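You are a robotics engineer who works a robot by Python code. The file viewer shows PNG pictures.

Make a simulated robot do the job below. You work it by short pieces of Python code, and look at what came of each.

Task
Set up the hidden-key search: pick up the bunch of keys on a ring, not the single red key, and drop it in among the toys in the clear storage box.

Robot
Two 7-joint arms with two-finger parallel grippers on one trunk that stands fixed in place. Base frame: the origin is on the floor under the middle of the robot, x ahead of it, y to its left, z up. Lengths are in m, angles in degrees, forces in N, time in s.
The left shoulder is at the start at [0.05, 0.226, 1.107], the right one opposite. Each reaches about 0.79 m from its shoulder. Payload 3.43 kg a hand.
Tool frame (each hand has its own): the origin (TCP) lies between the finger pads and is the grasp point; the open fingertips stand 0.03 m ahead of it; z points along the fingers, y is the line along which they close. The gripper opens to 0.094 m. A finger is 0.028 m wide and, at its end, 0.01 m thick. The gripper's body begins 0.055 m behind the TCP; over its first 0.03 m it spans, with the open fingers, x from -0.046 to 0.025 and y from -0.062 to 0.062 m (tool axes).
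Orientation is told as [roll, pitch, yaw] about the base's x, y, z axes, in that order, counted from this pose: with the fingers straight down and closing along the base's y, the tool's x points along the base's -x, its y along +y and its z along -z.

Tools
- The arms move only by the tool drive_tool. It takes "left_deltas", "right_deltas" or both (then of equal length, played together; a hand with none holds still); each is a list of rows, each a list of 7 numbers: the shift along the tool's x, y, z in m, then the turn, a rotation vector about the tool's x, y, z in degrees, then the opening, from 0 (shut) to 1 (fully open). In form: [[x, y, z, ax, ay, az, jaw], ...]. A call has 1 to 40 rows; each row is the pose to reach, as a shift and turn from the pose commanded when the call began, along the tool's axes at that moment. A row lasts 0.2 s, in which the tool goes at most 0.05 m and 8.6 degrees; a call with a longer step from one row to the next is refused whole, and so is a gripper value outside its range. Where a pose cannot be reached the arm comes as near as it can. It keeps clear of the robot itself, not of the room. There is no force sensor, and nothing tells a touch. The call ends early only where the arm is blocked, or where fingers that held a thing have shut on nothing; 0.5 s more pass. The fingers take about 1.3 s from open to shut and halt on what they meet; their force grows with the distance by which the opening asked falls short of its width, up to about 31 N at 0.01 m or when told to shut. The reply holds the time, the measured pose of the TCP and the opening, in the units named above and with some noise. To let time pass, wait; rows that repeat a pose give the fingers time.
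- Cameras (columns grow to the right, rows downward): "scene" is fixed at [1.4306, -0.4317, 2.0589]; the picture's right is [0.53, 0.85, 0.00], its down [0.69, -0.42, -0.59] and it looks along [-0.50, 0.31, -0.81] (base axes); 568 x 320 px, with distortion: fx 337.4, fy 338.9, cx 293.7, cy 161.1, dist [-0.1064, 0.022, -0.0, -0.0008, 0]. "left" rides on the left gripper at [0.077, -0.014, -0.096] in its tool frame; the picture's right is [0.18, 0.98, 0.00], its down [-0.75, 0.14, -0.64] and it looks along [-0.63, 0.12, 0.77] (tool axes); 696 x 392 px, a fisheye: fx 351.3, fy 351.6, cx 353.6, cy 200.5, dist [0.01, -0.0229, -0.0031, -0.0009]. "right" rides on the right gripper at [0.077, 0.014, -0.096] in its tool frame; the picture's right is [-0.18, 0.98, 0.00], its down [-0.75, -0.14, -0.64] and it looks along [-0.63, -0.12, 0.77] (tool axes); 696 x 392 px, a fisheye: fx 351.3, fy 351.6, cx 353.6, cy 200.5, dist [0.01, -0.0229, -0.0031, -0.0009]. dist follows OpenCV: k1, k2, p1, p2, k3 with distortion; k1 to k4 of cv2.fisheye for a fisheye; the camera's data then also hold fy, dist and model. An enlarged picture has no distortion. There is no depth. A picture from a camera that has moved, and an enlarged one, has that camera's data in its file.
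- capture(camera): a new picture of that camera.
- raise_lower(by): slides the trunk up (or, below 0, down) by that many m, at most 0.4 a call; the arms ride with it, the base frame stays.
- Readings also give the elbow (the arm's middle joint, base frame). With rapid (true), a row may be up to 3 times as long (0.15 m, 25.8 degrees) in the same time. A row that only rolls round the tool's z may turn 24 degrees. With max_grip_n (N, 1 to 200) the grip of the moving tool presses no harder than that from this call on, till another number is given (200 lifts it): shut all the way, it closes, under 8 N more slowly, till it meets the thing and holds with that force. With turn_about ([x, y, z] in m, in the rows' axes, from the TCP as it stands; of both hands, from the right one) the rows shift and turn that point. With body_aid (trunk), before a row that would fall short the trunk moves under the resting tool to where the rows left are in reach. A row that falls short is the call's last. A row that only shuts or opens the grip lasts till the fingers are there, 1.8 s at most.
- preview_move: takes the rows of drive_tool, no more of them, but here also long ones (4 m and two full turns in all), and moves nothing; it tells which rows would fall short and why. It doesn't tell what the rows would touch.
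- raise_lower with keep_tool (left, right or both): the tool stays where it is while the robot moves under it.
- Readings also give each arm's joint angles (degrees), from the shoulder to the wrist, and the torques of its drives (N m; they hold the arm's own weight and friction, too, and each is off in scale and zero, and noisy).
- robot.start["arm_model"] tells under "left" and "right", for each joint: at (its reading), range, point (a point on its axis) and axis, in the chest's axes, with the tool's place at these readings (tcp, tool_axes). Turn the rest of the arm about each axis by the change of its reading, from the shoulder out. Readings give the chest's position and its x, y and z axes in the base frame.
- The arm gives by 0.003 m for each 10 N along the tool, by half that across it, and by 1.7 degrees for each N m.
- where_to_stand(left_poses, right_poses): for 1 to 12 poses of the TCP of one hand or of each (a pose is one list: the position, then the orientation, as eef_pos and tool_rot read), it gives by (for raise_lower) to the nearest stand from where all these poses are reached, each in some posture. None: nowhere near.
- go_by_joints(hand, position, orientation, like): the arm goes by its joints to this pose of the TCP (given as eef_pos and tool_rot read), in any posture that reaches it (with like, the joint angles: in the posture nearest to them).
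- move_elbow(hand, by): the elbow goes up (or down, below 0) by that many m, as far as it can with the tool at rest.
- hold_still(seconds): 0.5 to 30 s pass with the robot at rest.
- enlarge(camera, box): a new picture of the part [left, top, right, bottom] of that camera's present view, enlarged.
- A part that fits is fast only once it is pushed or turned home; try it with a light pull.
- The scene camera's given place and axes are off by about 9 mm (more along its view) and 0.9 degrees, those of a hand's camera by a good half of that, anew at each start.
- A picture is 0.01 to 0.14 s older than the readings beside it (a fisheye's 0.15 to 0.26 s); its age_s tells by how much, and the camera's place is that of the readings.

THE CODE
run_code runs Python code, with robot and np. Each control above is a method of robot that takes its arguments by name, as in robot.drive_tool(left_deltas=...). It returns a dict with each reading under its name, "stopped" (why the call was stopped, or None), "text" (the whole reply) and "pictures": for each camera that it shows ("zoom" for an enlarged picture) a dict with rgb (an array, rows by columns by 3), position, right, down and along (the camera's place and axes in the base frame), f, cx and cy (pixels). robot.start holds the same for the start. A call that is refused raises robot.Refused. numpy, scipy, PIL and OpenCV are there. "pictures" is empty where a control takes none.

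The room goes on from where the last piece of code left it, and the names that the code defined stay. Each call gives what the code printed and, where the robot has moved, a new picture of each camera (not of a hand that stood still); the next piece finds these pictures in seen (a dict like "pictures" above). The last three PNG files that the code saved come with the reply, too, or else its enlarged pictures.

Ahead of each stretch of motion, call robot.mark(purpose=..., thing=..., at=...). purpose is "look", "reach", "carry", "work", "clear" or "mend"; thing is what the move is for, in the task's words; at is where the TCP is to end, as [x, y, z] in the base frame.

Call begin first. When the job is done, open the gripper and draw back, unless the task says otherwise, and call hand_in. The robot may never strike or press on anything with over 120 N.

Request:
begin()

```text
The code runs in /workdir/runs/start0.
time: 0.0
left_eef_pos: [0.334, 0.2832, 1.1749]
left_tool_rot: [0.0, 0.0, 0.0]
left_width: 0.0941
left_joint angles: [-8.3, 131.1, 37.3, 107.0, 136.6, -97.6, 37.4]
left_joint torques: [6.03, 5.99, 4.44, -3.85, 0.01, -0.02, 0.01]
left_elbow: [0.0957, 0.4482, 1.3109]
right_eef_pos: [0.3432, -0.0445, 1.189]
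right_tool_rot: [0.0, 0.0, 0.0]
right_width: 0.0938
right_joint angles: [116.3, 18.6, -69.1, 93.5, -60.4, 115.2, -93.6]
right_joint torques: [11.15, 0.09, 5.86, -1.7, -0.17, 0.13, 0.08]
right_elbow: [0.3087, -0.3059, 1.247]
trunk travel left (down, up): [-0.135, 0.132]
chest position: [-0.0003, 0.0001, 1.1074]
chest axes: [[1.0, 0.0, 0.0], [0.0, 1.0, 0.0], [0.0, 0.0, 1.0]]
at 0 s; pictures: scene, right, left
```

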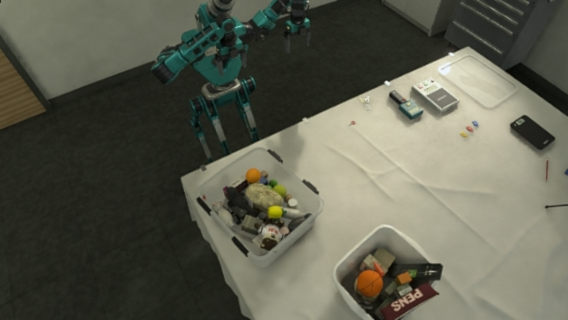

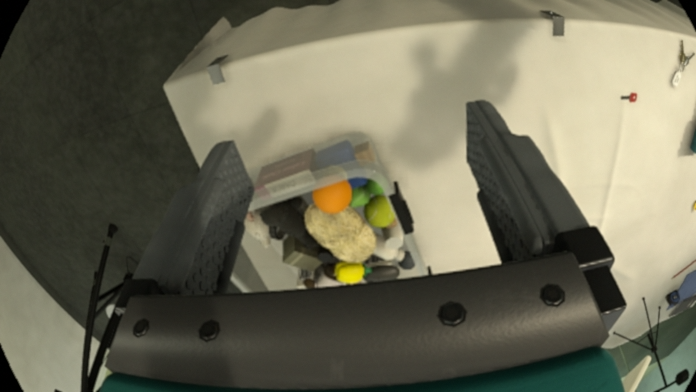

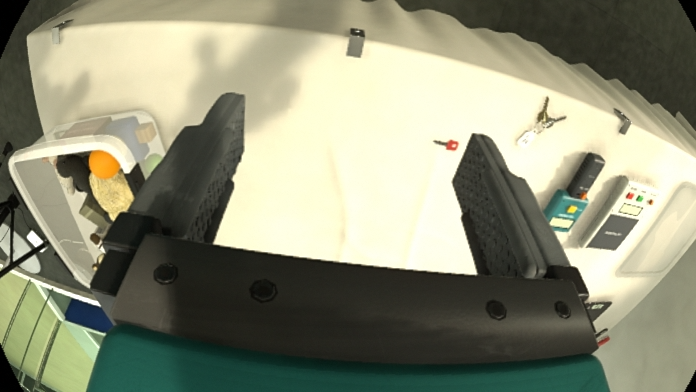

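```python
import numpy as np
from PIL import Image
print(robot.start.keys())
for k,p in robot.start['pictures'].items():
    print(k,{a:(b if a!='rgb' else b.shape) for a,b in p.items()})
print(robot.start['arm_model'])
z1=robot.enlarge(camera='scene',box=[330,70,425,135])
z2=robot.enlarge(camera='left',box=[485,80,600,160])
z3=robot.enlarge(camera='scene',box=[180,130,345,280])
for z in (z1,z2,z3):
    print({a:(b if a!='rgb' else b.shape) for a,b in z['pictures']['zoom'].items()})
```

```text
dict_keys(['stopped', 'text', 'time', 'left_eef_pos', 'left_tool_rot', 'left_width', 'left_joint angles', 'left_joint torques', 'left_elbow', 'right_eef_pos', 'right_tool_rot', 'right_width', 'right_joint angles', 'right_joint torques', 'right_elbow', 'trunk travel left (down, up)', 'chest position', 'chest axes', 'pictures', 'arm_model'])
scene {'position': array([ 1.4306, -0.4317,  2.0589]), 'right': array([0.5255, 0.8508, 0.    ]), 'down': array([ 0.6869, -0.4242, -0.5901]), 'along': array([-0.502 ,  0.3101, -0.8074]), 'f': 337.4, 'cx': 293.7, 'cy': 161.1, 'fy': 338.9, 'dist': array([-0.1064,  0.022 , -0.    , -0.0008,  0.    ]), 'model': 'radial', 'age_s': 0.041, 'rgb': (320, 568, 3)}
right {'position': array([ 0.2671, -0.0297,  1.2853]), 'right': array([1.852e-01, 9.827e-01, 2.000e-04]), 'down': array([ 0.7536, -0.1421,  0.6418]), 'along': array([ 0.6308, -0.1187, -0.7668]), 'f': 351.3, 'cx': 353.6, 'cy': 200.5, 'fy': 351.6, 'dist': array([ 0.01  , -0.0229, -0.0031, -0.0009]), 'model': 'fisheye', 'age_s': 0.213, 'rgb': (392, 696, 3)}
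left {'position': array([0.2591, 0.2692, 1.2705]), 'right': array([-1.852e-01,  9.827e-01, -6.000e-04]), 'down': array([0.7536, 0.1423, 0.6418]), 'along': array([ 0.6308,  0.1184, -0.7669]), 'f': 351.3, 'cx': 353.6, 'cy': 200.5, 'fy': 351.6, 'dist': array([ 0.01  , -0.0229, -0.0031, -0.0009]), 'model': 'fisheye', 'age_s': 0.216, 'rgb': (392, 696, 3)}
{'left': {'at': [-8.33, 131.1, 37.29, 106.96, 136.58, -97.56, 37.38], 'range': [[-66.0, 170.0], [-23.0, 147.0], [-147.0, 147.0], [2.0, 144.0], [-164.0, 164.0], [-115.0, 115.0], [-172.0, 172.0]], 'point': [[0.05, 0.1612, 0.0], [0.05, 0.2256, 0.0], [0.0587, 0.2943, 0.0593], [0.096, 0.4466, 0.2043], [0.177, 0.4022, 0.2312], [0.3346, 0.2821, 0.2576], [0.3347, 0.2821, 0.2026]], 'axis': [[0.0, -1.0, 0.0], [0.9894, 0.0, -0.1449], [-0.0953, -0.7536, -0.6504], [0.5126, 0.523, -0.681], [-0.7885, 0.6007, -0.1321], [-0.606, -0.7955, -0.0004], [-0.0007, 0.0, 1.0]], 'slides': [False, False, False, False, False, False, False], 'tcp': [0.3348, 0.2821, 0.0676], 'tool_axes': [[-1.0, -0.0014, -0.0007], [-0.0014, 1.0, 0.0], [0.0007, 0.0, -1.0]]}, 'right': {'at': [116.34, 18.64, -69.1, 93.55, -60.35, 115.16, -93.57], 'range': [[-66.0, 170.0], [-23.0, 147.0], [-147.0, 147.0], [2.0, 144.0], [-164.0, 164.0], [-115.0, 115.0], [-172.0, 172.0]], 'point': [[0.05, -0.1612, 0.0], [0.05, -0.2256, 0.0], [0.1274, -0.2548, 0.0383], [0.3102, -0.305, 0.1367], [0.3326, -0.2253, 0.1857], [0.3439, -0.0448, 0.2708], [0.3439, -0.0447, 0.2158]], 'axis': [[0.0, -1.0, 0.0], [0.4436, 0.0, -0.8962], [0.8492, -0.3197, 0.4203], [-0.5166, -0.3381, 0.7866], [0.0566, 0.9032, 0.4254], [-0.998, 0.0625, 0.0002], [-0.0002, 0.0002, -1.0]], 'slides': [False, False, False, False, False, False, False], 'tcp': [0.3439, -0.0447, 0.0808], 'tool_axes': [[-1.0, 0.0003, 0.0002], [0.0003,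 1.0, 0.0002], [-0.0002, 0.0002, -1.0]]}}
{'position': array([ 1.4306, -0.4317,  2.0589]), 'right': array([0.5255, 0.8508, 0.    ]), 'down': array([ 0.6869, -0.4242, -0.5901]), 'along': array([-0.502 ,  0.3101, -0.8074]), 'f': 1608.4, 'cx': -123.8, 'cy': 443.0, 'age_s': 0.041, 'rgb': (319, 568, 3)}
{'position': array([0.2591, 0.2692, 1.2705]), 'right': array([-1.852e-01,  9.827e-01, -6.000e-04]), 'down': array([0.7536, 0.1423, 0.6418]), 'along': array([ 0.6308,  0.1184, -0.7669]), 'f': 1390.9, 'cx': -548.2, 'cy': 736.2, 'age_s': 0.216, 'rgb': (696, 696, 3)}
{'position': array([ 1.4306, -0.4317,  2.0589]), 'right': array([0.5255, 0.8508, 0.    ]), 'down': array([ 0.6869, -0.4242, -0.5901]), 'along': array([-0.502 ,  0.3101, -0.8074]), 'f': 705.1, 'cx': 351.1, 'cy': 65.5, 'age_s': 0.041, 'rgb': (319, 568, 3)}
at 0 s; pictures: 002_zoom.png, 003_zoom.png, 004_zoom.png
```

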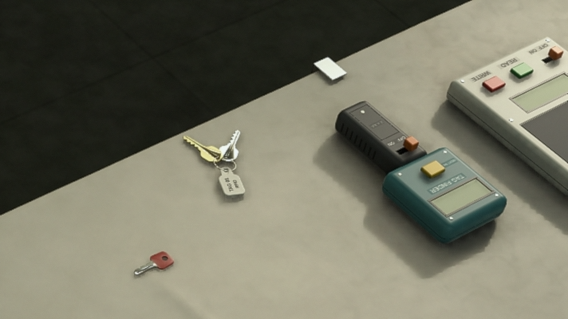

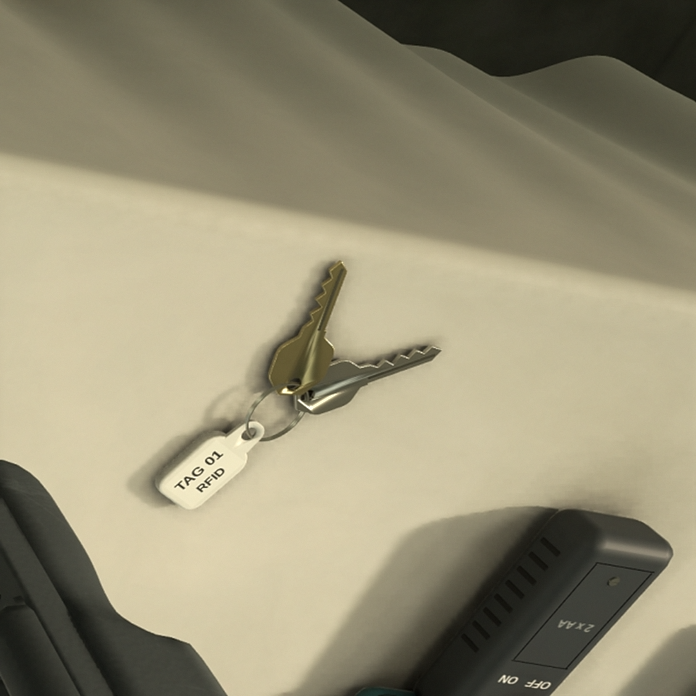

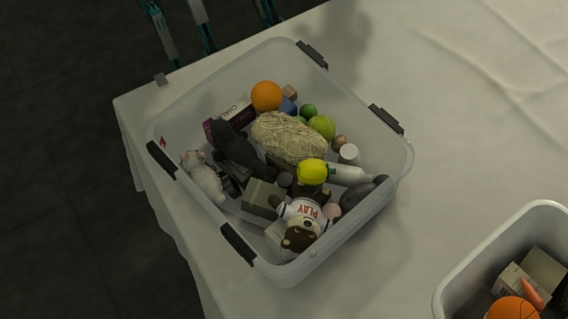

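```python
import cv2
from scipy.spatial.transform import Rotation as Rot
def ray(p,u,v):
    if 'model' in p:
        K=np.array([[p['f'],0,p['cx']],[0,p['fy'],p['cy']],[0,0,1]])
        pt=np.array([[[u,v]]],float)
        if p['model']=='fisheye': x,y=cv2.fisheye.undistortPoints(pt,K,np.array(p['dist'],float))[0,0]
        else: x,y=cv2.undistortPoints(pt,K,np.array(p['dist'],float))[0,0]
    else:
        x=(u-p['cx'])/p['f']; y=(v-p['cy'])/p['f']
    d=np.array(p['along'])+x*np.array(p['right'])+y*np.array(p['down'])
    return np.array(p['position']),d/np.linalg.norm(d)
def tri(*rs):
    A=np.zeros((3,3));b=np.zeros(3)
    for o,d in rs:
        M=np.eye(3)-np.outer(d,d);A+=M;b+=M@o
    X=np.linalg.solve(A,b)
    return X.round(4),[round(float(np.linalg.norm(np.cross(X-o,d))),4) for o,d in rs]
def onz(r,z):
    o,d=r; return (o+d*(z-o[2])/d[2]).round(4)
def proj(p,X):
    d=np.array(X)-p['position']; c=np.array([d@p['right'],d@p['down'],d@p['along']])
    if 'model' in p:
        K=np.array([[p['f'],0,p['cx']],[0,p['fy'],p['cy']],[0,0,1]])
        if p['model']=='fisheye': return cv2.fisheye.projectPoints(c.reshape(1,1,3),np.zeros(3),np.zeros(3),K,np.array(p['dist'],float))[0].ravel()
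        return cv2.projectPoints(c.reshape(1,1,3),np.zeros(3),np.zeros(3),K,np.array(p['dist'],float))[0].ravel()
    return np.array([p['cx']+p['f']*c[0]/c[2],p['cy']+p['f']*c[1]/c[2]])
S1=z1['pictures']['zoom'];L1=z2['pictures']['zoom'];B1=z3['pictures']['zoom']
for n,a,b in [('gold tip',(183,136),(341,261)),('silver tip',(239,130),(441,350)),('tag hole',(226,171),(252,433)),('tag c',(232,185),(202,470)),('tag end',(236,195),(172,496))]:
    print(n,tri(ray(S1,*a),ray(L1,*b)))
z4=robot.enlarge(camera='right',box=[600,30,696,120]);R1=z4['pictures']['zoom']
z5=robot.enlarge(camera='scene',box=[320,210,460,320])
z6=robot.enlarge(camera='right',box=[220,110,450,300]);RB=z6['pictures']['zoom']
```

```text
gold tip (array([0.3994, 0.6475, 0.7192]), [0.0096, 0.0096])
silver tip (array([0.4261, 0.7109, 0.7193]), [0.0091, 0.0091])
tag hole (array([0.4743, 0.6526, 0.7209]), [0.0098, 0.0098])
tag c (array([0.4957, 0.6434, 0.7195]), [0.0085, 0.0085])
tag end (array([0.5105, 0.6376, 0.7188]), [0.0085, 0.0085])
at 0 s; pictures: 005_zoom.png, 006_zoom.png, 007_zoom.png
```

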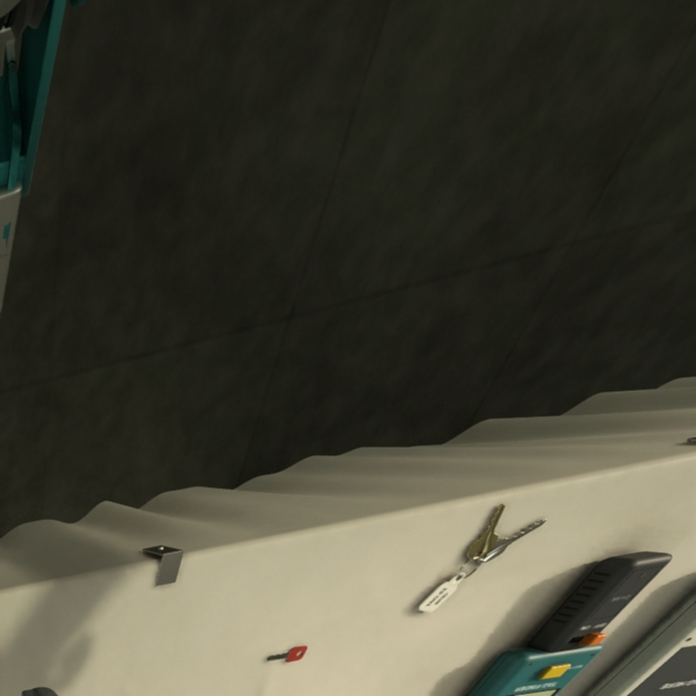

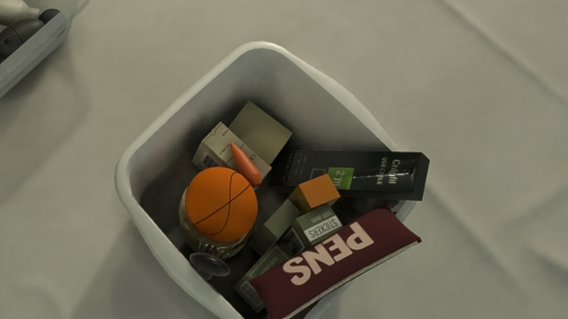

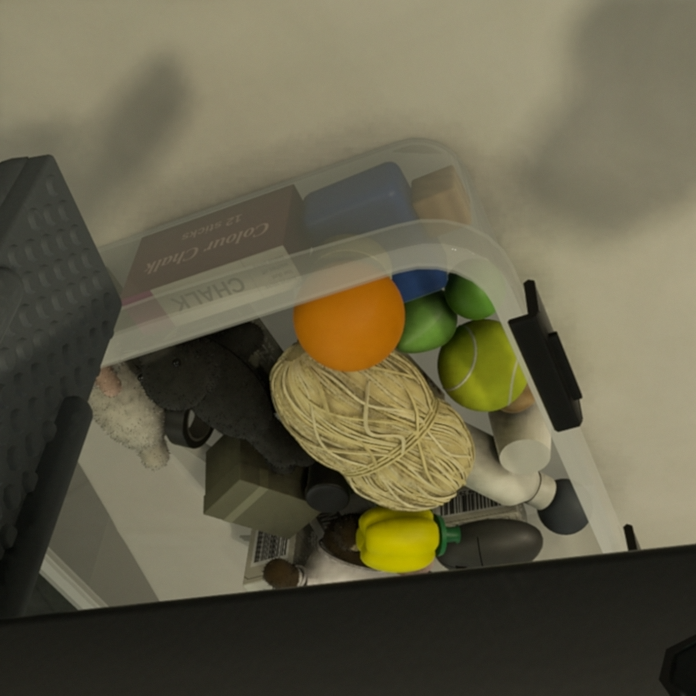

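```python
for n,a,b,c in [('gold tip',(183,136),(341,261),(502,505)),('silver tip',(239,130),(441,350),(545,520)),('tag hole',(226,171),(252,433),(461,576)),('tag c',(232,185),(202,470),(438,596))]:
    print(n,tri(ray(S1,*a),ray(L1,*b),ray(R1,*c)),tri(ray(L1,*b),ray(R1,*c)))
for n,a,b in [('orange',(266,96),(349,316)),('tennis',(321,128),(484,365)),('pepper',(312,171),(398,540)),('yarn',(289,138),(372,425)),('white cyl',(349,151),(520,457))]:
    print(n,tri(ray(B1,*a),ray(RB,*b)))
z7=robot.enlarge(camera='left',box=[0,90,190,290]);LB=z7['pictures']['zoom']
z8=robot.enlarge(camera='scene',box=[190,140,330,272]);B2=z8['pictures']['zoom']
z9=robot.enlarge(camera='left',box=[505,100,565,160]);L2=z9['pictures']['zoom']
```

```text
gold tip (array([0.4044, 0.6426, 0.7337]), [0.0149, 0.0089, 0.0112]) (array([0.4016, 0.6418, 0.7455]), [0.0066, 0.0066])
silver tip (array([0.4305, 0.7057, 0.7325]), [0.0139, 0.0086, 0.0106]) (array([0.4275, 0.7043, 0.7434]), [0.0065, 0.0065])
tag hole (array([0.4777, 0.6491, 0.734 ]), [0.0153, 0.0082, 0.0116]) (array([0.4739, 0.6482, 0.7461]), [0.0062, 0.0062])
tag c (array([0.499 , 0.6402, 0.732 ]), [0.0139, 0.0077, 0.0113]) (array([0.4948, 0.6383, 0.7442]), [0.0065, 0.0065])
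orange (array([ 0.6321, -0.1424,  0.8142]), [0.0071, 0.0071])
tennis (array([ 0.7328, -0.0696,  0.7631]), [0.0061, 0.0061])
pepper (array([ 0.8401, -0.1509,  0.8216]), [0.0054, 0.0054])
yarn (array([ 0.7398, -0.1493,  0.8011]), [0.005, 0.005])
white cyl (array([ 0.8177, -0.0533,  0.7761]), [0.0045, 0.0045])
at 0 s; pictures: 008_zoom.png, 009_zoom.png, 010_zoom.png
```

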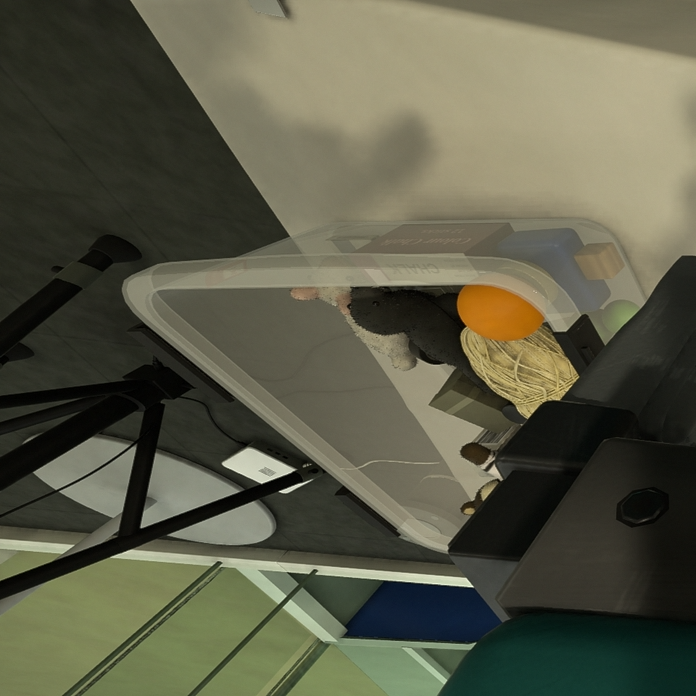

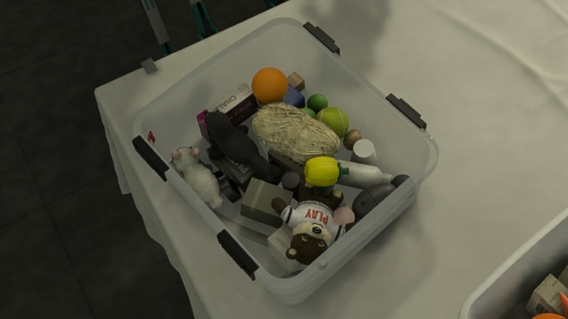

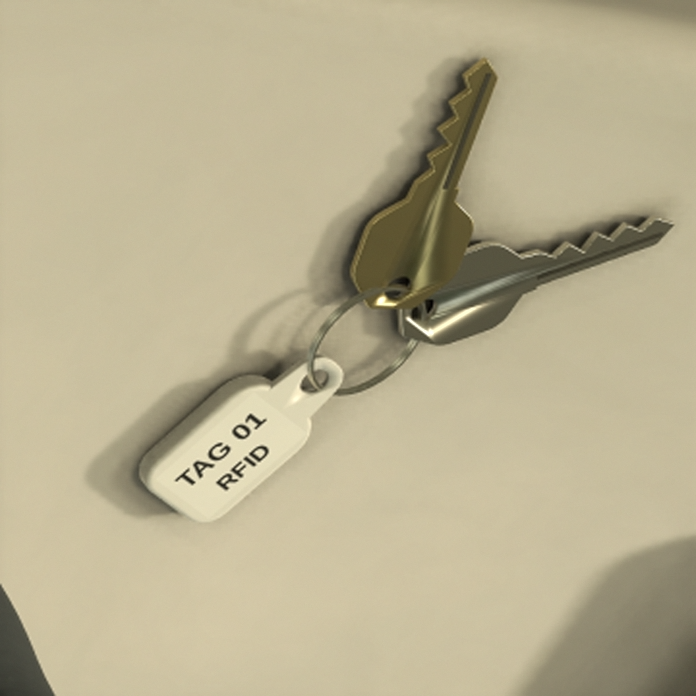

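```python
print('latch',tri(ray(B2,303,25),ray(RB,510,320)),tri(ray(B2,335,53),ray(RB,557,431)))
print('orange',tri(ray(B2,270,85),ray(RB,349,316),ray(LB,500,306)))
for z in (0.88,0.90,0.92):
    print(z,[onz(ray(B2,*q),z)[:2] for q in [(133,120),(284,18),(438,152),(288,300)]], onz(ray(LB,125,287),z),onz(ray(RB,470,228),z),onz(ray(RB,250,290),z))
am=robot.start['arm_model']['left']
P=np.array(am['point']);print(np.linalg.norm(P[3]-P[1]),np.linalg.norm(P[5]-P[3]))
R0=np.diag([-1,1,-1.])
def R_of(rpy): return Rot.from_euler('xyz',rpy,degrees=True).as_matrix()@R0
def rpy_of(R): return Rot.from_matrix(R@R0.T).as_euler('xyz',degrees=True)
for rpy in ([0,0,-22],[0,-10,-22],[0,-20,-22],[0,-30,-22],[5,-10,-22],[0,-20,0]):
    try: print(rpy,robot.where_to_stand(left_poses=[[0.495,0.64,0.765]+rpy])['text'])
    except Exception as e: print(e)
for rpy in ([0,-20,-26],[0,-30,-26],[0,-40,-26],[0,-50,-26],[0,-60,-26]):
    print(rpy,robot.where_to_stand(left_poses=[[0.69,-0.10,0.95]+rpy])['text'])
```

```text
latch (array([ 0.5926, -0.0442,  0.888 ]), [0.0063, 0.0063]) (array([ 0.6784, -0.027 ,  0.888 ]), [0.0055, 0.0055])
orange (array([ 0.6316, -0.1404,  0.8106]), [0.0071, 0.0062, 0.0034])
0.88 [array([ 0.6136, -0.3952]), array([ 0.5529, -0.0702]), array([0.9385, 0.0128]), array([ 1.0263, -0.3178])] [ 0.6107 -0.3742  0.88  ] [ 0.5401 -0.0505  0.88  ] [ 0.5569 -0.167   0.88  ]
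0.9 [array([ 0.6275, -0.3958]), array([ 0.5678, -0.0763]), array([0.9469, 0.0053]), array([ 1.0332, -0.3198])] [ 0.5927 -0.3413  0.9   ] [ 0.5266 -0.0495  0.9   ] [ 0.5426 -0.1602  0.9   ]
0.92 [array([ 0.6414, -0.3964]), array([ 0.5827, -0.0825]), array([ 0.9552, -0.0022]), array([ 1.04  , -0.3217])] [ 0.5747 -0.3083  0.92  ] [ 0.5132 -0.0484  0.92  ] [ 0.5283 -0.1534  0.92  ]
0.3044593404709404 0.2946711726653966
[0, 0, -22] by: None
[0, -10, -22] by: None
[0, -20, -22] by: None
[0, -30, -22] by: None
[5, -10, -22] by: None
[0, -20, 0] by: -0.1
[0, -20, -26] by: None
[0, -30, -26] by: None
[0, -40, -26] by: None
[0, -50, -26] by: None
[0, -60, -26] by: 0.0
at 0 s; pictures: scene
```

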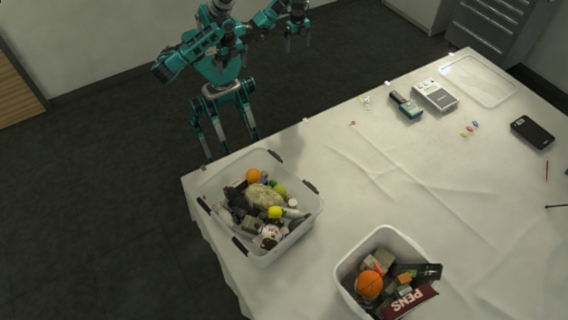

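```python
from scipy.optimize import least_squares
AX=np.array(am['axis']);AT=np.array(am['at']);RG=np.array(am['range'])
def fk(q,h=1.1074,pts=False):
    R=np.eye(3);t=np.zeros(3);out=[]
    for i in range(7):
        out.append(R@P[i]+t+[0,0,h])
        Ri=Rot.from_rotvec(AX[i]/np.linalg.norm(AX[i])*np.radians(q[i]-AT[i])).as_matrix()
        t=t+R@(P[i]-Ri@P[i]);R=R@Ri
    p=R@np.array(am['tcp'])+t+[0,0,h];Rt=R@np.array(am['tool_axes']).T
    return (p,Rt,np.array(out)) if pts else (p,Rt)
def ik(p,R,h,q0):
    def f(q):
        a,b=fk(q,h); return np.r_[(a-p)*1000,Rot.from_matrix(b@R.T).as_rotvec()*200,(q-q0)*0.005]
    s=least_squares(f,np.clip(q0,RG[:,0]+1.1,RG[:,1]-1.1),bounds=(RG[:,0]+1,RG[:,1]-1))
    return s.x.round(1),round(float(np.linalg.norm(s.fun[:6])),2)
for e in (2,10,20,30,40,50):
    q=AT.copy();q[3]=e;o=fk(q,pts=True)[2];print(e,np.linalg.norm(o[5]-o[1]))
for rpy in ([0,0,-22],[0,-10,-22],[0,-20,-22],[0,-30,-22],[0,-20,-15],[0,-25,-15],[0,-20,-10],[3,-20,-15]):
    print(rpy,ik(np.array([0.495,0.64,0.765]),R_of(rpy),0.985,AT))
for p in ([0.69,-0.10,0.95],[0.68,-0.09,0.92],[0.66,-0.10,0.92]):
  for rpy in ([0,-30,-26],[0,-40,-26],[0,-50,-26],[0,-60,-26]):
    print(p,rpy,ik(np.array(p),R_of(rpy),0.985,AT))
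def row(p0,Ra,p1,Rb,j):
    return list(Ra.T@(np.array(p1)-p0))+list(Rot.from_matrix(Ra.T@Rb).as_rotvec(degrees=True))+[j]
p0=np.array(robot.start['left_eef_pos'])
print(robot.preview_move(left_deltas=[row(p0,R0,[0.495,0.64,0.765],R_of([0,-20,-18]),0.6)])['text'])
```

```text
2 0.598398575697347
10 0.599006228096354
20 0.5956640421995281
30 0.5877897341453925
40 0.5754432829837024
50 0.5587187380758225
[0, 0, -22] (array([-65. , 133.1,   0. ,  41.2, 160.4, -62.8, -58.4]), 26.16)
[0, -10, -22] (array([-65. , 128.4,   5.2,  40.7, 163. , -60.4, -62.7]), 15.9)
[0, -20, -22] (array([ 62. ,  58.2, -27.2,  32.6,  66.7, -86. , -57.7]), 0.01)
[0, -30, -22] (array([ 51.6,  61.7, -19.4,  38.9,  76.9, -80.9, -58.6]), 0.01)
[0, -20, -15] (array([ 57.8,  59.7, -25.6,  38.4,  66.9, -84.6, -47.8]), 0.01)
[0, -25, -15] (array([ 51.7,  61.8, -21.5,  42.6,  71.9, -81.2, -47.6]), 0.0)
[0, -20, -10] (array([ 55.3,  60.6, -24.8,  41.8,  66.6, -83.6, -40.9]), 0.0)
[3, -20, -15] (array([ 53.6,  61.3, -24.4,  44.2,  66.5, -82.6, -44. ]), 0.0)
[0.69, -0.1, 0.95] [0, -30, -26] (array([-65. , 146. ,  71.8,  94.6,  89.5, -33.2,  38.3]), 200.72)
[0.69, -0.1, 0.95] [0, -40, -26] (array([-65. , 146. ,  70.6,  95.8,  80.7, -28.7,  44.7]), 188.02)
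[0.69, -0.1, 0.95] [0, -50, -26] (array([-65. , 146. ,  69.2,  97. ,  69.1, -24.6,  53.9]), 177.83)
[0.69, -0.1, 0.95] [0, -60, -26] (array([-65. , 146. ,  67.6,  98.1,  53.7, -21.5,  66.9]), 170.58)
[0.68, -0.09, 0.92] [0, -30, -26] (array([-65. , 146. ,  69. ,  95.9,  88.6, -32.3,  39.7]), 190.69)
[0.68, -0.09, 0.92] [0, -40, -26] (array([-65. , 146. ,  67.8,  97.1,  79. , -27.8,  46.9]), 178.52)
[0.68, -0.09, 0.92] [0, -50, -26] (array([-65. , 146. ,  66.3,  98.3,  66.2, -23.8,  57.2]), 169.03)
[0.68, -0.09, 0.92] [0, -60, -26] (array([-65. , 146. ,  64.7,  99.5,  49.5, -21. ,  71.6]), 162.64)
[0.66, -0.1, 0.92] [0, -30, -26] (array([-65. , 146. ,  69.9,  98. ,  87.4, -33.1,  42.2]), 187.49)
[0.66, -0.1, 0.92] [0, -40, -26] (array([-65. , 146. ,  68.6,  99.3,  77.5, -28.7,  49.4]), 175.51)
[0.66, -0.1, 0.92] [0, -50, -26] (array([-65. , 146. ,  67.1, 100.6,  64.5, -25. ,  59.7]), 166.21)
[0.66, -0.1, 0.92] [0, -60, -26] (array([-65. , 146. ,  65.5, 101.8,  48. , -22.4,  73.6]), 159.99)
left hand would fall short: row 1 (row 1: joint 1, 5 at its end (1 is at the shoulder); short by 0.069 m and 3.0 degrees; the last pose is in reach with the trunk moved by -0.05 m; with body_aid the robot looks for a place from which the rows are in reach)
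at 0 s; pictures: scene
```

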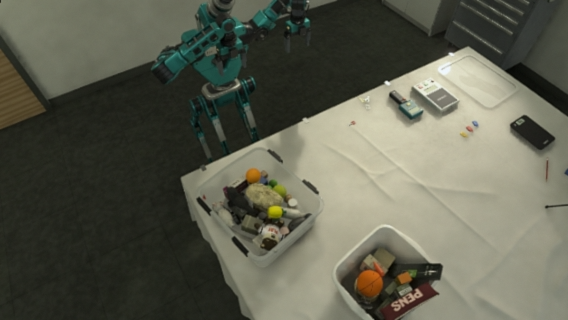

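```python
FL=np.diag([-1,-1,1.])
for flip in (0,1):
    F=FL if flip else np.eye(3)
    for h in (0.99,1.01):
        q0=np.array([55,60,-25,40,67,-84,-50+180*flip])
        for p,rpy in (([0.47,0.645,0.86],[0,-22,-20]),([0.49,0.64,0.765],[0,-22,-20]),([0.49,0.60,0.90],[0,-30,-20]),([0.58,0.3,1.0],[0,-40,-20]),([0.67,-0.08,1.0],[0,-55,-26]),([0.68,-0.09,0.92],[0,-50,-26])):
            q0,e=ik(np.array(p),R_of(rpy)@F,h,q0);print(flip,h,p,rpy,q0,e,fk(q0,h,True)[2][3].round(3))
# joint-space way from the start
for flip in (0,1):
    F=FL if flip else np.eye(3)
    qg,e=ik(np.array([0.47,0.645,0.86]),R_of([0,-22,-20])@F,0.995,np.array([55,60,-25,40,67,-84,-50+180*flip]))
    print(qg,rpy_of(R_of([0,-22,-20])@F))
    for s in np.linspace(0,1,6):
        p,R=fk(AT+(qg-AT)*s,0.995);print(p.round(3),R[:,2].round(2),R[:,0].round(2))
```

```text
0 0.99 [0.47, 0.645, 0.86] [0, -22, -20] [ 64.7  65.1 -23.8  44.2  67.8 -96.3 -50.3] 0.0 [0.18  0.498 0.949]
0 0.99 [0.49, 0.64, 0.765] [0, -22, -20] [ 55.5  60.2 -23.1  38.2  69.3 -84.4 -54.2] 0.0 [0.19  0.485 0.916]
0 0.99 [0.49, 0.6, 0.9] [0, -30, -20] [ 58.7  66.9 -18.1  58.   74.9 -94.7 -39.6] 0.0 [0.167 0.503 0.941]
0 0.99 [0.58, 0.3, 1.0] [0, -40, -20] [ 71.3  41.2 -26.3  87.9  61.2 -98.5   5.1] 0.0 [0.278 0.419 0.932]
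0 0.99 [0.67, -0.08, 1.0] [0, -55, -26] [ 83.3  -7.  -45.8  55.1  34.3 -69.3  21.5] 0.0 [0.349 0.174 0.969]
0 0.99 [0.68, -0.09, 0.92] [0, -50, -26] [ 78.5  -9.5 -48.3  48.5  33.6 -64.7  20. ] 0.0 [0.344 0.161 0.944]
0 1.01 [0.47, 0.645, 0.86] [0, -22, -20] [ 60.5  65.4 -22.9  45.   69.5 -93.7 -50.4] 0.0 [0.175 0.499 0.96 ]
0 1.01 [0.49, 0.64, 0.765] [0, -22, -20] [ 53.7  59.4 -23.   36.7  69.9 -82.1 -55.4] 0.0 [0.191 0.483 0.929]
0 1.01 [0.49, 0.6, 0.9] [0, -30, -20] [ 54.1  67.6 -17.3  59.1  76.8 -91.7 -39.8] 0.0 [0.159 0.504 0.954]
0 1.01 [0.58, 0.3, 1.0] [0, -40, -20] [ 67.9  42.2 -26.1  89.8  61.1 -96.2   5.4] 0.0 [0.271 0.423 0.94 ]
0 1.01 [0.67, -0.08, 1.0] [0, -55, -26] [ 80.5  -6.5 -46.2  56.9  32.8 -68.3  22.1] 0.0 [0.348 0.177 0.974]
0 1.01 [0.68, -0.09, 0.92] [0, -50, -26] [ 76.   -9.2 -48.7  49.3  32.2 -63.3  20.4] 0.0 [0.342 0.162 0.951]
1 0.99 [0.47, 0.645, 0.86] [0, -22, -20] [ 64.7  65.1 -23.8  44.2  67.8 -96.3 129.7] 0.0 [0.18  0.498 0.949]
1 0.99 [0.49, 0.64, 0.765] [0, -22, -20] [ 55.5  60.2 -23.1  38.2  69.3 -84.4 125.8] 0.0 [0.19  0.485 0.916]
1 0.99 [0.49, 0.6, 0.9] [0, -30, -20] [ 58.7  66.9 -18.1  58.   74.9 -94.7 140.4] 0.0 [0.167 0.503 0.941]
1 0.99 [0.58, 0.3, 1.0] [0, -40, -20] [  65.6   21.8   -1.6   87.9   36.1 -114.   171. ] 0.0 [0.315 0.338 0.892]
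1 0.99 [0.67, -0.08, 1.0] [0, -55, -26] [ 73.7 -22.   -6.8  55.4   8.2 -74.9 171. ] 29.72 [0.325 0.11  0.93 ]
1 0.99 [0.68, -0.09, 0.92] [0, -50, -26] [ 68.9 -22.   -8.8  49.5   8.  -69.4 171. ] 28.96 [0.319 0.109 0.907]
1 1.01 [0.47, 0.645, 0.86] [0, -22, -20] [ 60.5  65.4 -22.9  45.   69.5 -93.7 129.6] 0.0 [0.175 0.499 0.96 ]
1 1.01 [0.49, 0.64, 0.765] [0, -22, -20] [ 53.7  59.4 -23.   36.7  69.9 -82.1 124.6] 0.0 [0.191 0.483 0.929]
1 1.01 [0.49, 0.6, 0.9] [0, -30, -20] [ 54.1  67.6 -17.3  59.1  76.8 -91.7 140.2] 0.0 [0.159 0.504 0.954]
1 1.01 [0.58, 0.3, 1.0] [0, -40, -20] [  62.2   22.2   -1.3   89.8   36.5 -112.3  171. ] 0.0 [0.308 0.34  0.896]
1 1.01 [0.67, -0.08, 1.0] [0, -55, -26] [ 70.3 -22.   -7.6  57.6   7.5 -73.8 171. ] 28.48 [0.321 0.109 0.934]
1 1.01 [0.68, -0.09, 0.92] [0, -50, -26] [ 66.2 -22.   -9.3  50.5   7.3 -67.9 171. ] 27.58 [0.315 0.109 0.915]
[ 63.6  65.2 -23.6  44.5  68.2 -95.6 -50.3] [ 1.59027734e-15 -2.20000000e+01 -2.00000000e+01]
[0.335 0.282 1.063] [ 0.  0. -1.] [-1. -0. -0.]
[0.364 0.414 1.102] [ 0.3  -0.08 -0.95] [-0.95 -0.06 -0.3 ]
[0.366 0.543 1.083] [ 0.48 -0.09 -0.87] [-0.88 -0.11 -0.47]
[0.377 0.632 1.011] [ 0.52 -0.1  -0.85] [-0.85 -0.08 -0.51]
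[0.414 0.662 0.923] [ 0.47 -0.13 -0.87] [-0.88  0.06 -0.48]
[0.47  0.645 0.86 ] [ 0.35 -0.13 -0.93] [-0.87  0.32 -0.37]
[ 63.6  65.2 -23.6  44.4  68.2 -95.6 129.7] [  0.  22. 160.]
[0.335 0.282 1.063] [ 0.  0. -1.] [-1. -0. -0.]
[0.364 0.414 1.102] [ 0.3  -0.08 -0.95] [-0.75 -0.64 -0.19]
[0.366 0.543 1.083] [ 0.48 -0.09 -0.87] [-0.22 -0.97 -0.02]
[0.377 0.632 1.011] [ 0.52 -0.1  -0.85] [ 0.28 -0.92  0.28]
[0.413 0.662 0.923] [ 0.47 -0.13 -0.87] [ 0.65 -0.63  0.44]
[0.47  0.645 0.86 ] [ 0.35 -0.13 -0.93] [ 0.87 -0.32  0.37]
at 0 s; pictures: none, as the robot has not moved
```

```python
pre=[0.46,0.65,0.845]
robot.mark(purpose='reach',thing='bunch of keys on a ring',at=pre)
r=robot.raise_lower(by=-0.11);print(r['text'])
qg,e=ik(np.array(pre),R_of([0,-22,-22]),0.997,np.array([55,60,-25,40,67,-84,-50.]))
r=robot.go_by_joints(hand='left',position=pre,orientation=[0,-22,-22],like=[float(x) for x in qg]);print(r['text'])
```

```text
time: 1.9
left_eef_pos: [0.3343, 0.2807, 1.0656]
left_tool_rot: [0.0, -0.1, 0.0]
left_width: 0.0941
left_joint angles: [-8.4, 131.1, 37.4, 106.9, 136.6, -97.7, 37.4]
left_joint torques: [5.67, 5.53, 4.23, -3.51, -0.11, 0.09, 0.06]
left_elbow: [0.0943, 0.4481, 1.2021]
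right_eef_pos: [0.3445, -0.0436, 1.0794]
right_tool_rot: [0.0, 0.0, 0.0]
right_width: 0.0938
right_joint angles: [116.3, 18.6, -69.0, 93.4, -60.4, 115.3, -93.6]
right_joint torques: [10.77, 0.4, 5.64, -1.25, -0.27, 0.03, 0.11]
right_elbow: [0.3114, -0.3055, 1.1344]
trunk travel left (down, up): [-0.025, 0.242]
chest position: [0.0002, 0.0008, 0.9976]
chest axes: [[1.0, 0.0, 0.0], [0.0, 1.0, 0.0], [0.0, 0.0, 1.0]]
time: 4.9
left_eef_pos: [0.4599, 0.6487, 0.8443]
left_tool_rot: [-0.1, -21.8, -22.1]
left_width: 0.0941
left_joint angles: [58.9, 65.9, -20.4, 44.5, 69.2, -94.9, -53.8]
left_joint torques: [8.67, 8.01, 4.01, 4.16, 0.33, 0.25, 0.05]
left_elbow: [0.1715, 0.5004, 0.9455]
right_eef_pos: [0.3442, -0.0436, 1.0789]
right_tool_rot: [0.0, 0.0, 0.0]
right_width: 0.0938
right_joint angles: [116.3, 18.6, -69.0, 93.5, -60.4, 115.2, -93.5]
right_joint torques: [11.08, -0.27, 5.86, -1.58, -0.15, 0.12, 0.07]
right_elbow: [0.3114, -0.3055, 1.1344]
trunk travel left (down, up): [-0.025, 0.242]
chest position: [0.0001, 0.0008, 0.9974]
chest axes: [[1.0, 0.0, 0.0001], [0.0, 1.0, 0.0], [-0.0001, 0.0, 1.0]]
at 5 s; pictures: scene, right, left
```

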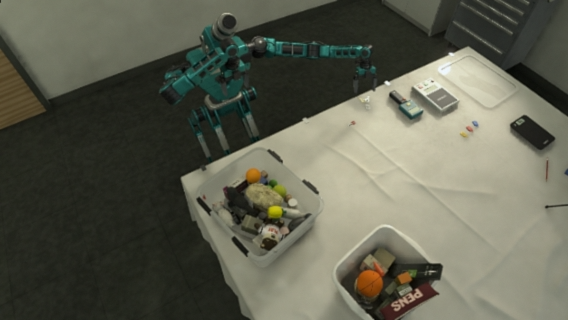

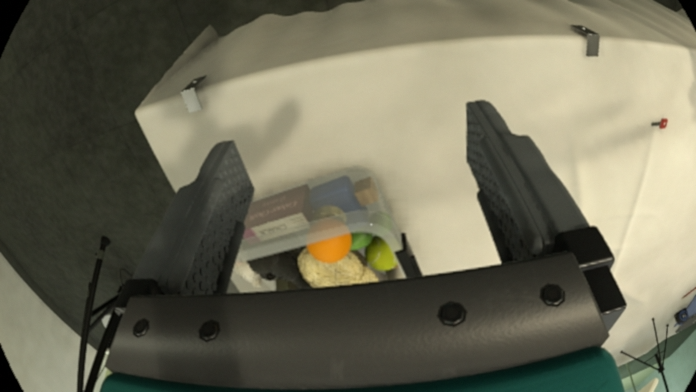

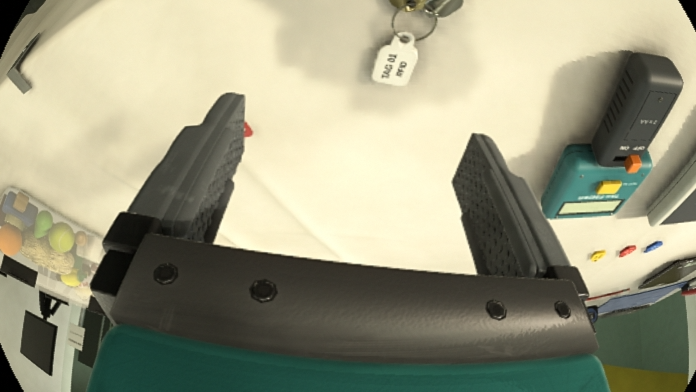

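```python
Lf2=seen['left'];Rf2=seen['right']
L3=robot.enlarge(camera='left',box=[350,0,450,100])['pictures']['zoom']
L4=robot.enlarge(camera='left',box=[530,40,696,270])['pictures']['zoom']
L5=robot.enlarge(camera='left',box=[190,0,530,240])['pictures']['zoom']
```

```text
at 5 s; pictures: 028_zoom.png, 029_zoom.png, 030_zoom.png
```

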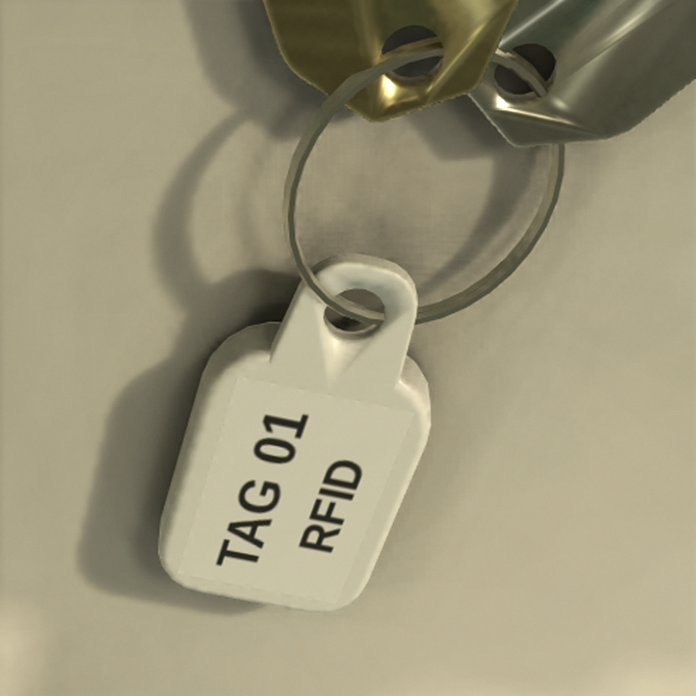

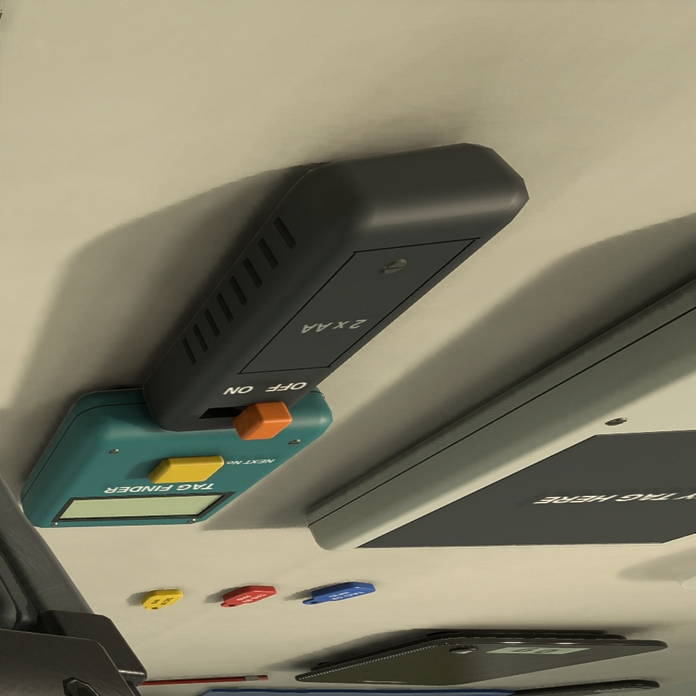

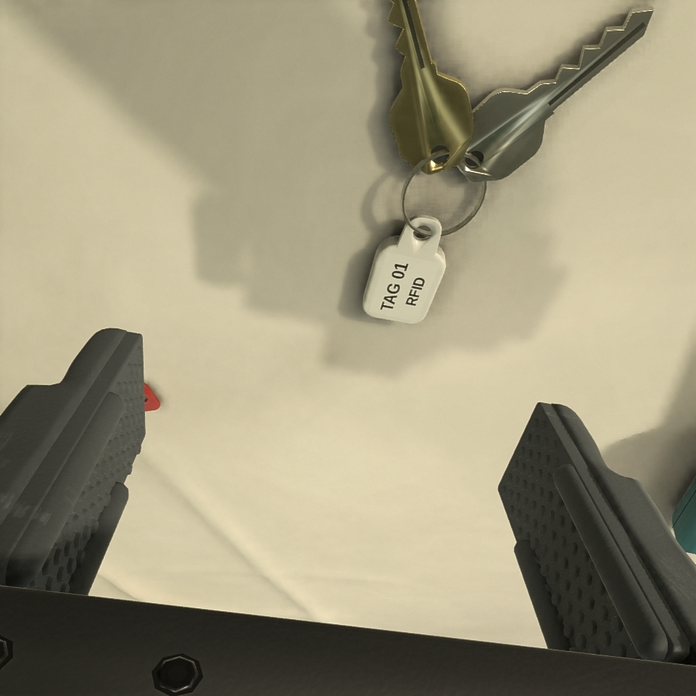

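```python
pairs=[('1 foot',(266,422),(306,415)),('T top',(176,476),(218,566)),('R foot',(224,491),(331,552)),('hole',(315,379),(355,310)),('gold hole',(398,287),(413,51))]
for n,a,b in pairs: print(n,tri(ray(L2,*a),ray(L3,*b)))
print('silver tip',tri(ray(L2,673,225),ray(L5,653,12)))
print('screw',tri(ray(L1,613,581),ray(L4,393,266)))
pc=np.array(r['left_eef_pos']);Rc=R_of(r['left_tool_rot'])
print('cam in tool',Rc.T@(L5['position']-pc))
for n,uv,y in [('Lnear',(141,334),-0.047),('Lfar',(146,411),-0.047),('Rnear',(540,403),0.047),('Rfar',(499,483),0.047)]:
    o,d=ray(L5,*uv);o=Rc.T@(o-pc);d=Rc.T@d
    print(n,(o+d*(y-o[1])/d[1]).round(4),(o+d*(0.03-o[2])/d[2]).round(4))
```

```text
1 foot (array([0.4939, 0.6617, 0.7197]), [0.0038, 0.0038])
T top (array([0.5119, 0.6488, 0.7199]), [0.0047, 0.0047])
R foot (array([0.5132, 0.6624, 0.7193]), [0.0041, 0.0041])
hole (array([0.4823, 0.6679, 0.7186]), [0.0042, 0.0042])
gold hole (array([0.4586, 0.6755, 0.7157]), [0.0041, 0.0041])
silver tip (array([0.4346, 0.7309, 0.7121]), [0.0043, 0.0043])
screw (array([0.499 , 0.8359, 0.7592]), [0.0029, 0.0029])
cam in tool [ 0.0763588  -0.01154789 -0.09568119]
Lnear [ 0.0128 -0.047   0.0413] [ 0.0181 -0.0441  0.03  ]
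Lfar [-0.0105 -0.047   0.0444] [-0.0016 -0.0434  0.03  ]
Rnear [0.0218 0.047  0.0222] [0.0182 0.0509 0.03  ]
Rfar [-0.0027  0.047   0.0241] [-0.0066  0.0499  0.03  ]
at 5 s; pictures: none, as the robot has not moved
```

```python
L6=robot.enlarge(camera='left',box=[0,180,110,290])['pictures']['zoom']
R2=robot.enlarge(camera='right',box=[560,10,690,150])['pictures']['zoom']
L7=robot.enlarge(camera='left',box=[0,25,70,105])['pictures']['zoom']
for p in (Lf2,L3,L4,L5,L6,L7): print(p['position'],p['along'])
for p in (robot.start['pictures']['left'],L1,L2,LB): print(p['position'],p['along'])
```

```text
[0.357  0.6782 0.9048] [ 0.8511 -0.2196 -0.4771]
[0.357  0.6782 0.9048] [ 0.8511 -0.2196 -0.4771]
[0.357  0.6782 0.9048] [ 0.8511 -0.2196 -0.4771]
[0.357  0.6782 0.9048] [ 0.8511 -0.2196 -0.4771]
[0.357  0.6782 0.9048] [ 0.8511 -0.2196 -0.4771]
[0.357  0.6782 0.9048] [ 0.8511 -0.2196 -0.4771]
[0.2591 0.2692 1.2705] [ 0.6308  0.1184 -0.7669]
[0.2591 0.2692 1.2705] [ 0.6308  0.1184 -0.7669]
[0.2591 0.2692 1.2705] [ 0.6308  0.1184 -0.7669]
[0.2591 0.2692 1.2705] [ 0.6308  0.1184 -0.7669]
at 5 s; pictures: 031_zoom.png, 032_zoom.png, 033_zoom.png
```

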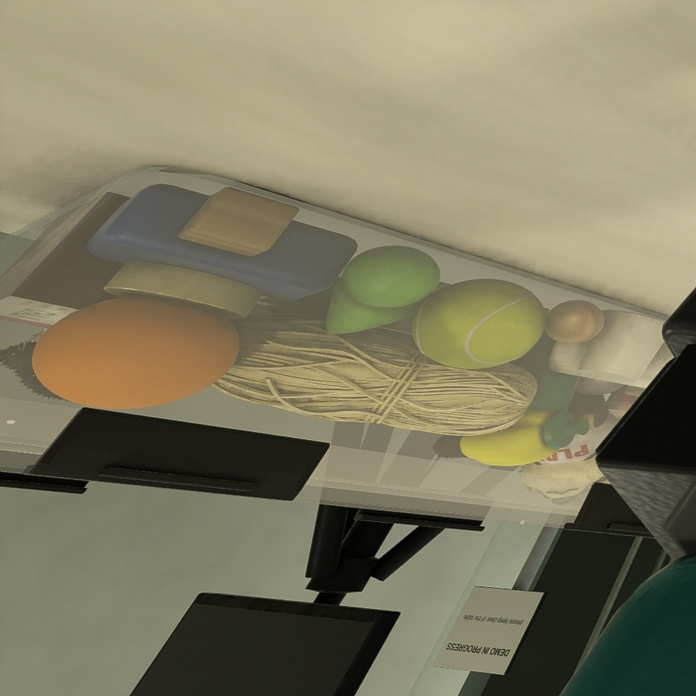

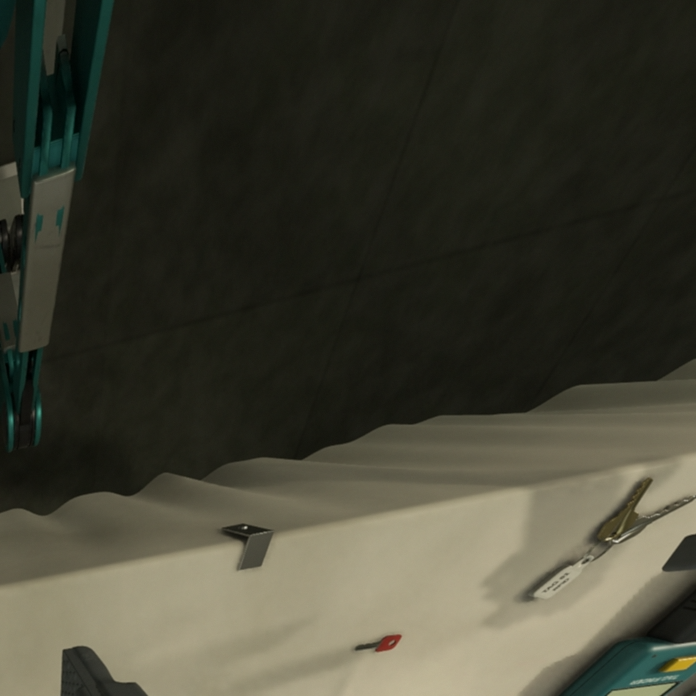

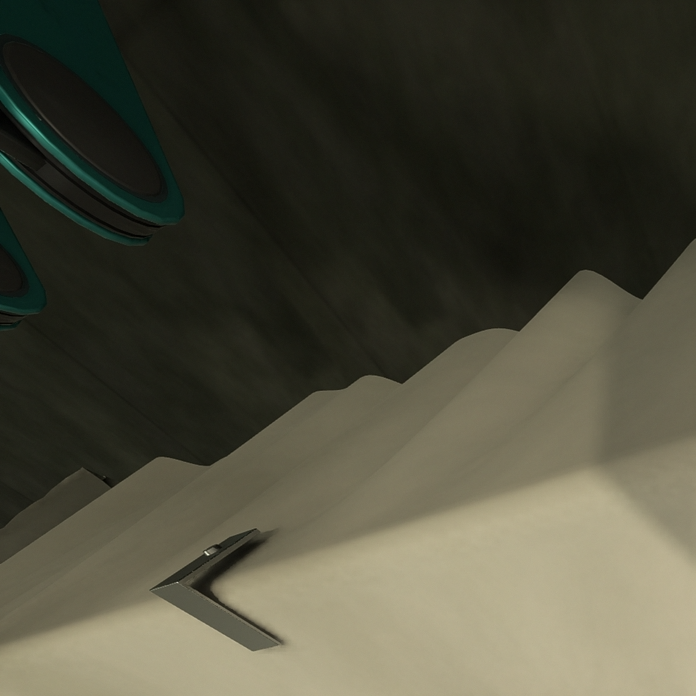

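```python
Lf1=robot.start['pictures']['left'];Rf1=robot.start['pictures']['right'];Sf=robot.start['pictures']['scene']
# obs: name -> list of (camera, pose id, picture, u, v, sigma px)
obs={
'1foot':[('L',1,L2,266,422,2),('L',2,L3,306,415,2)],
'Ttop':[('L',1,L2,176,476,2),('L',2,L3,217,563,2)],
'Rfoot':[('L',1,L2,224,491,2),('L',2,L3,331,552,2)],
'hole':[('L',1,L2,315,379,3),('L',2,L3,355,310,4),('S',0,S1,226,171,1),('R',3,R1,461,576,1.5),('R',4,R2,586,561,1.5)],
'goldhole':[('L',1,L2,398,287,3),('L',2,L3,413,51,4)],
'silver':[('L',1,L2,673,225,2),('L',2,L5,653,12,2),('S',0,S1,239,130,1),('R',3,R1,545,520,1.5)],
'gold':[('L',1,L1,341,261,2),('S',0,S1,183,136,1),('R',3,R1,502,505,1.5),('R',4,R2,649,478,1.5)],
'screw':[('L',1,L1,613,581,1.5),('L',2,L4,393,266,2),('S',0,S1,362,112,1)],
'orange':[('L',1,LB,500,306,4),('L',2,L6,139,350,4),('S',0,B2,270,85,1),('R',3,RB,349,316,2),('R',4,Rf2,329,241,1)],
'tennis':[('L',2,L6,480,324,3),('S',0,B1,321,128,1),('R',3,RB,484,365,2)],
'clipA':[('L',1,Lf1,347,56,0.7),('L',2,L7,252,651,3),('R',3,R1,156,584,1.5),('R',4,R2,237,570,1.5)],
'clipB':[('L',1,Lf1,361,57,0.7),('L',2,L7,279,645,3),('R',3,R1,175,582,1.5),('R',4,R2,260,567,1.5)],
'red':[('L',1,Lf1,454,145,0.7),('S',0,S1,166,258,1),('R',3,R1,299,652,1.5),('R',4,R2,392,642,1.5),('L',2,L5,145,398,3)],
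'yellowbtn':[('L',1,Lf1,572,209,1),('S',0,S1,433,167,1),('R',3,R1,556,671,2),('L',2,L4,192,468,3)],
}
# finger tips in the left tool frame: (picture, pose id, uv, y sign, x sign)
fing=[((141,334),-1,1),((146,411),-1,-1),((540,403),1,1),((499,483),1,-1)]
Ct=np.array([[0.1852,0.9827,0],[-0.7536,0.1421,-0.6418],[-0.6308,0.1187,0.7668]]).T; ct=np.array([0.077,-0.014,-0.096])
def camR(p): return np.array([p['right'],p['down'],p['along']]).T
def BA(obs,usef=True,npose=8):
    names=list(obs);ci={'L':0,'R':1,'S':2}
    pre_={n:[(ci[c],k,np.array(p['position']),camR(p),camR(p).T@ray(p,u,v)[1],s/p['f']) for c,k,p,u,v,s in obs[n]] for n in names}
    X0=np.array([tri(*[ray(p,u,v) for c,k,p,u,v,s in obs[n]])[0] for n in names])
    fd=[camR(L5).T@ray(L5,*uv)[1] for uv,_,_ in fing]
    def f(x):
        m=x[:18].reshape(3,6);pn=x[18:18+6*npose].reshape(npose,6);fw=x[18+6*npose:21+6*npose];X=x[21+6*npose:].reshape(-1,3)
        res=[m[0,:3]/0.003,m[0,3:]/0.006,m[1,:3]/0.003,m[1,3:]/0.006,m[2,:3]/0.007,m[2,3:]/0.01,(pn[:,:3]/0.0007).ravel(),(pn[:,3:]/0.001).ravel(),[(fw[0]-0.011)/0.003,(fw[1]-0.047)/0.0004,(fw[2]-0.03)/0.002]]
        Rm=[Rot.from_rotvec(a[3:]).as_matrix() for a in m];Rn=[Rot.from_rotvec(a[3:]).as_matrix() for a in pn]
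        for i,n in enumerate(names):
            for c,k,o,C,d,s in pre_[n]:
                oo=o+C@m[c,:3]+pn[k,:3];dd=Rn[k]@C@Rm[c]@d;v=X[i]-oo
                res.append(np.cross(v/np.linalg.norm(v),dd)/s)
        if usef:
            for d,(uv,sy,sx) in zip(fd,fing):
                v=np.array([sx*fw[0],sy*fw[1],fw[2]])-(ct+Ct@m[0,:3]);res.append(np.cross(v/np.linalg.norm(v),Ct@Rm[0]@d)/0.006)
        return np.concatenate(res)
    s=least_squares(f,np.r_[np.zeros(18+6*npose),0.011,0.047,0.03,X0.ravel()],x_scale=0.003)
    cov=np.linalg.inv(s.jac.T@s.jac);sd=np.sqrt(np.diag(cov))
    X=s.x[21+6*npose:].reshape(-1,3);SX=sd[21+6*npose:].reshape(-1,3)
    print('chi2',2*s.cost,'mounts',s.x[:18].reshape(3,6).round(4),'finger',s.x[18+6*npose:21+6*npose].round(4))
    for n,a,b in zip(names,X,SX): print(n,a.round(4),b.round(4))
    return s.x[:18].reshape(3,6),dict(zip(names,X))
m0,X_0=BA(obs,False);m1,X_1=BA(obs,True)
```

```text
chi2 33.43490647501527 mounts [[-0.0018  0.0013 -0.002  -0.0129  0.0016  0.0019]
 [ 0.0023 -0.0008  0.0026 -0.0017 -0.0001 -0.0067]
 [-0.0041  0.0061 -0.012   0.0054  0.0138 -0.0005]] finger [0.011 0.047 0.03 ]
1foot [0.4972 0.6611 0.726 ] [0.0026 0.0027 0.0029]
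Ttop [0.5158 0.6485 0.7262] [0.0025 0.0027 0.0028]
Rfoot [0.5171 0.662  0.7254] [0.0026 0.0027 0.0028]
hole [0.4858 0.6673 0.7251] [0.0026 0.0027 0.0029]
goldhole [0.4615 0.6746 0.7231] [0.0027 0.0027 0.0032]
silver [0.4369 0.7284 0.7216] [0.0027 0.0029 0.0033]
gold [0.4098 0.6633 0.7223] [0.0027 0.0032 0.0035]
screw [0.5122 0.8504 0.752 ] [0.0029 0.0033 0.0032]
orange [ 0.6363 -0.1337  0.8127] [0.0033 0.0028 0.0034]
tennis [ 0.7386 -0.0611  0.7593] [0.0033 0.003  0.0037]
clipA [0.4277 0.2902 0.7221] [0.0027 0.0027 0.0037]
clipB [0.4264 0.3128 0.7226] [0.0027 0.0027 0.0037]
red [0.5573 0.5201 0.7204] [0.0025 0.0027 0.0029]
yellowbtn [0.6293 0.8523 0.7553] [0.0031 0.0033 0.0033]
chi2 50.441933950664726 mounts [[-0.0024  0.0043  0.002  -0.0142  0.0014  0.0005]
 [ 0.0033  0.0009  0.0037 -0.0057 -0.0008 -0.0061]
 [-0.0031  0.0061 -0.0114  0.0043  0.0143 -0.0007]] finger [0.0114 0.0473 0.0293]
1foot [0.5015 0.6594 0.7275] [0.0017 0.001  0.0021]
Ttop [0.52   0.6468 0.7277] [0.0017 0.001  0.002 ]
Rfoot [0.5213 0.6603 0.7269] [0.0017 0.001  0.0021]
hole [0.4902 0.6655 0.7265] [0.0017 0.0011 0.0022]
goldhole [0.466  0.6728 0.7245] [0.0018 0.0011 0.0025]
silver [0.4414 0.7264 0.7229] [0.0017 0.0014 0.0026]
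gold [0.4144 0.6614 0.7237] [0.0018 0.002  0.0029]
screw [0.5163 0.8482 0.753 ] [0.0021 0.002  0.0026]
orange [ 0.6402 -0.1336  0.8144] [0.0029 0.0023 0.0031]
tennis [ 0.7426 -0.0612  0.7617] [0.0029 0.0025 0.0033]
clipA [0.4324 0.29   0.7237] [0.0019 0.0015 0.0032]
clipB [0.4311 0.3125 0.7243] [0.0019 0.0016 0.0031]
red [0.5615 0.5188 0.7221] [0.0018 0.0014 0.0022]
yellowbtn [0.6332 0.8502 0.7565] [0.0024 0.0021 0.0027]
at 5 s; pictures: none, as the robot has not moved
```

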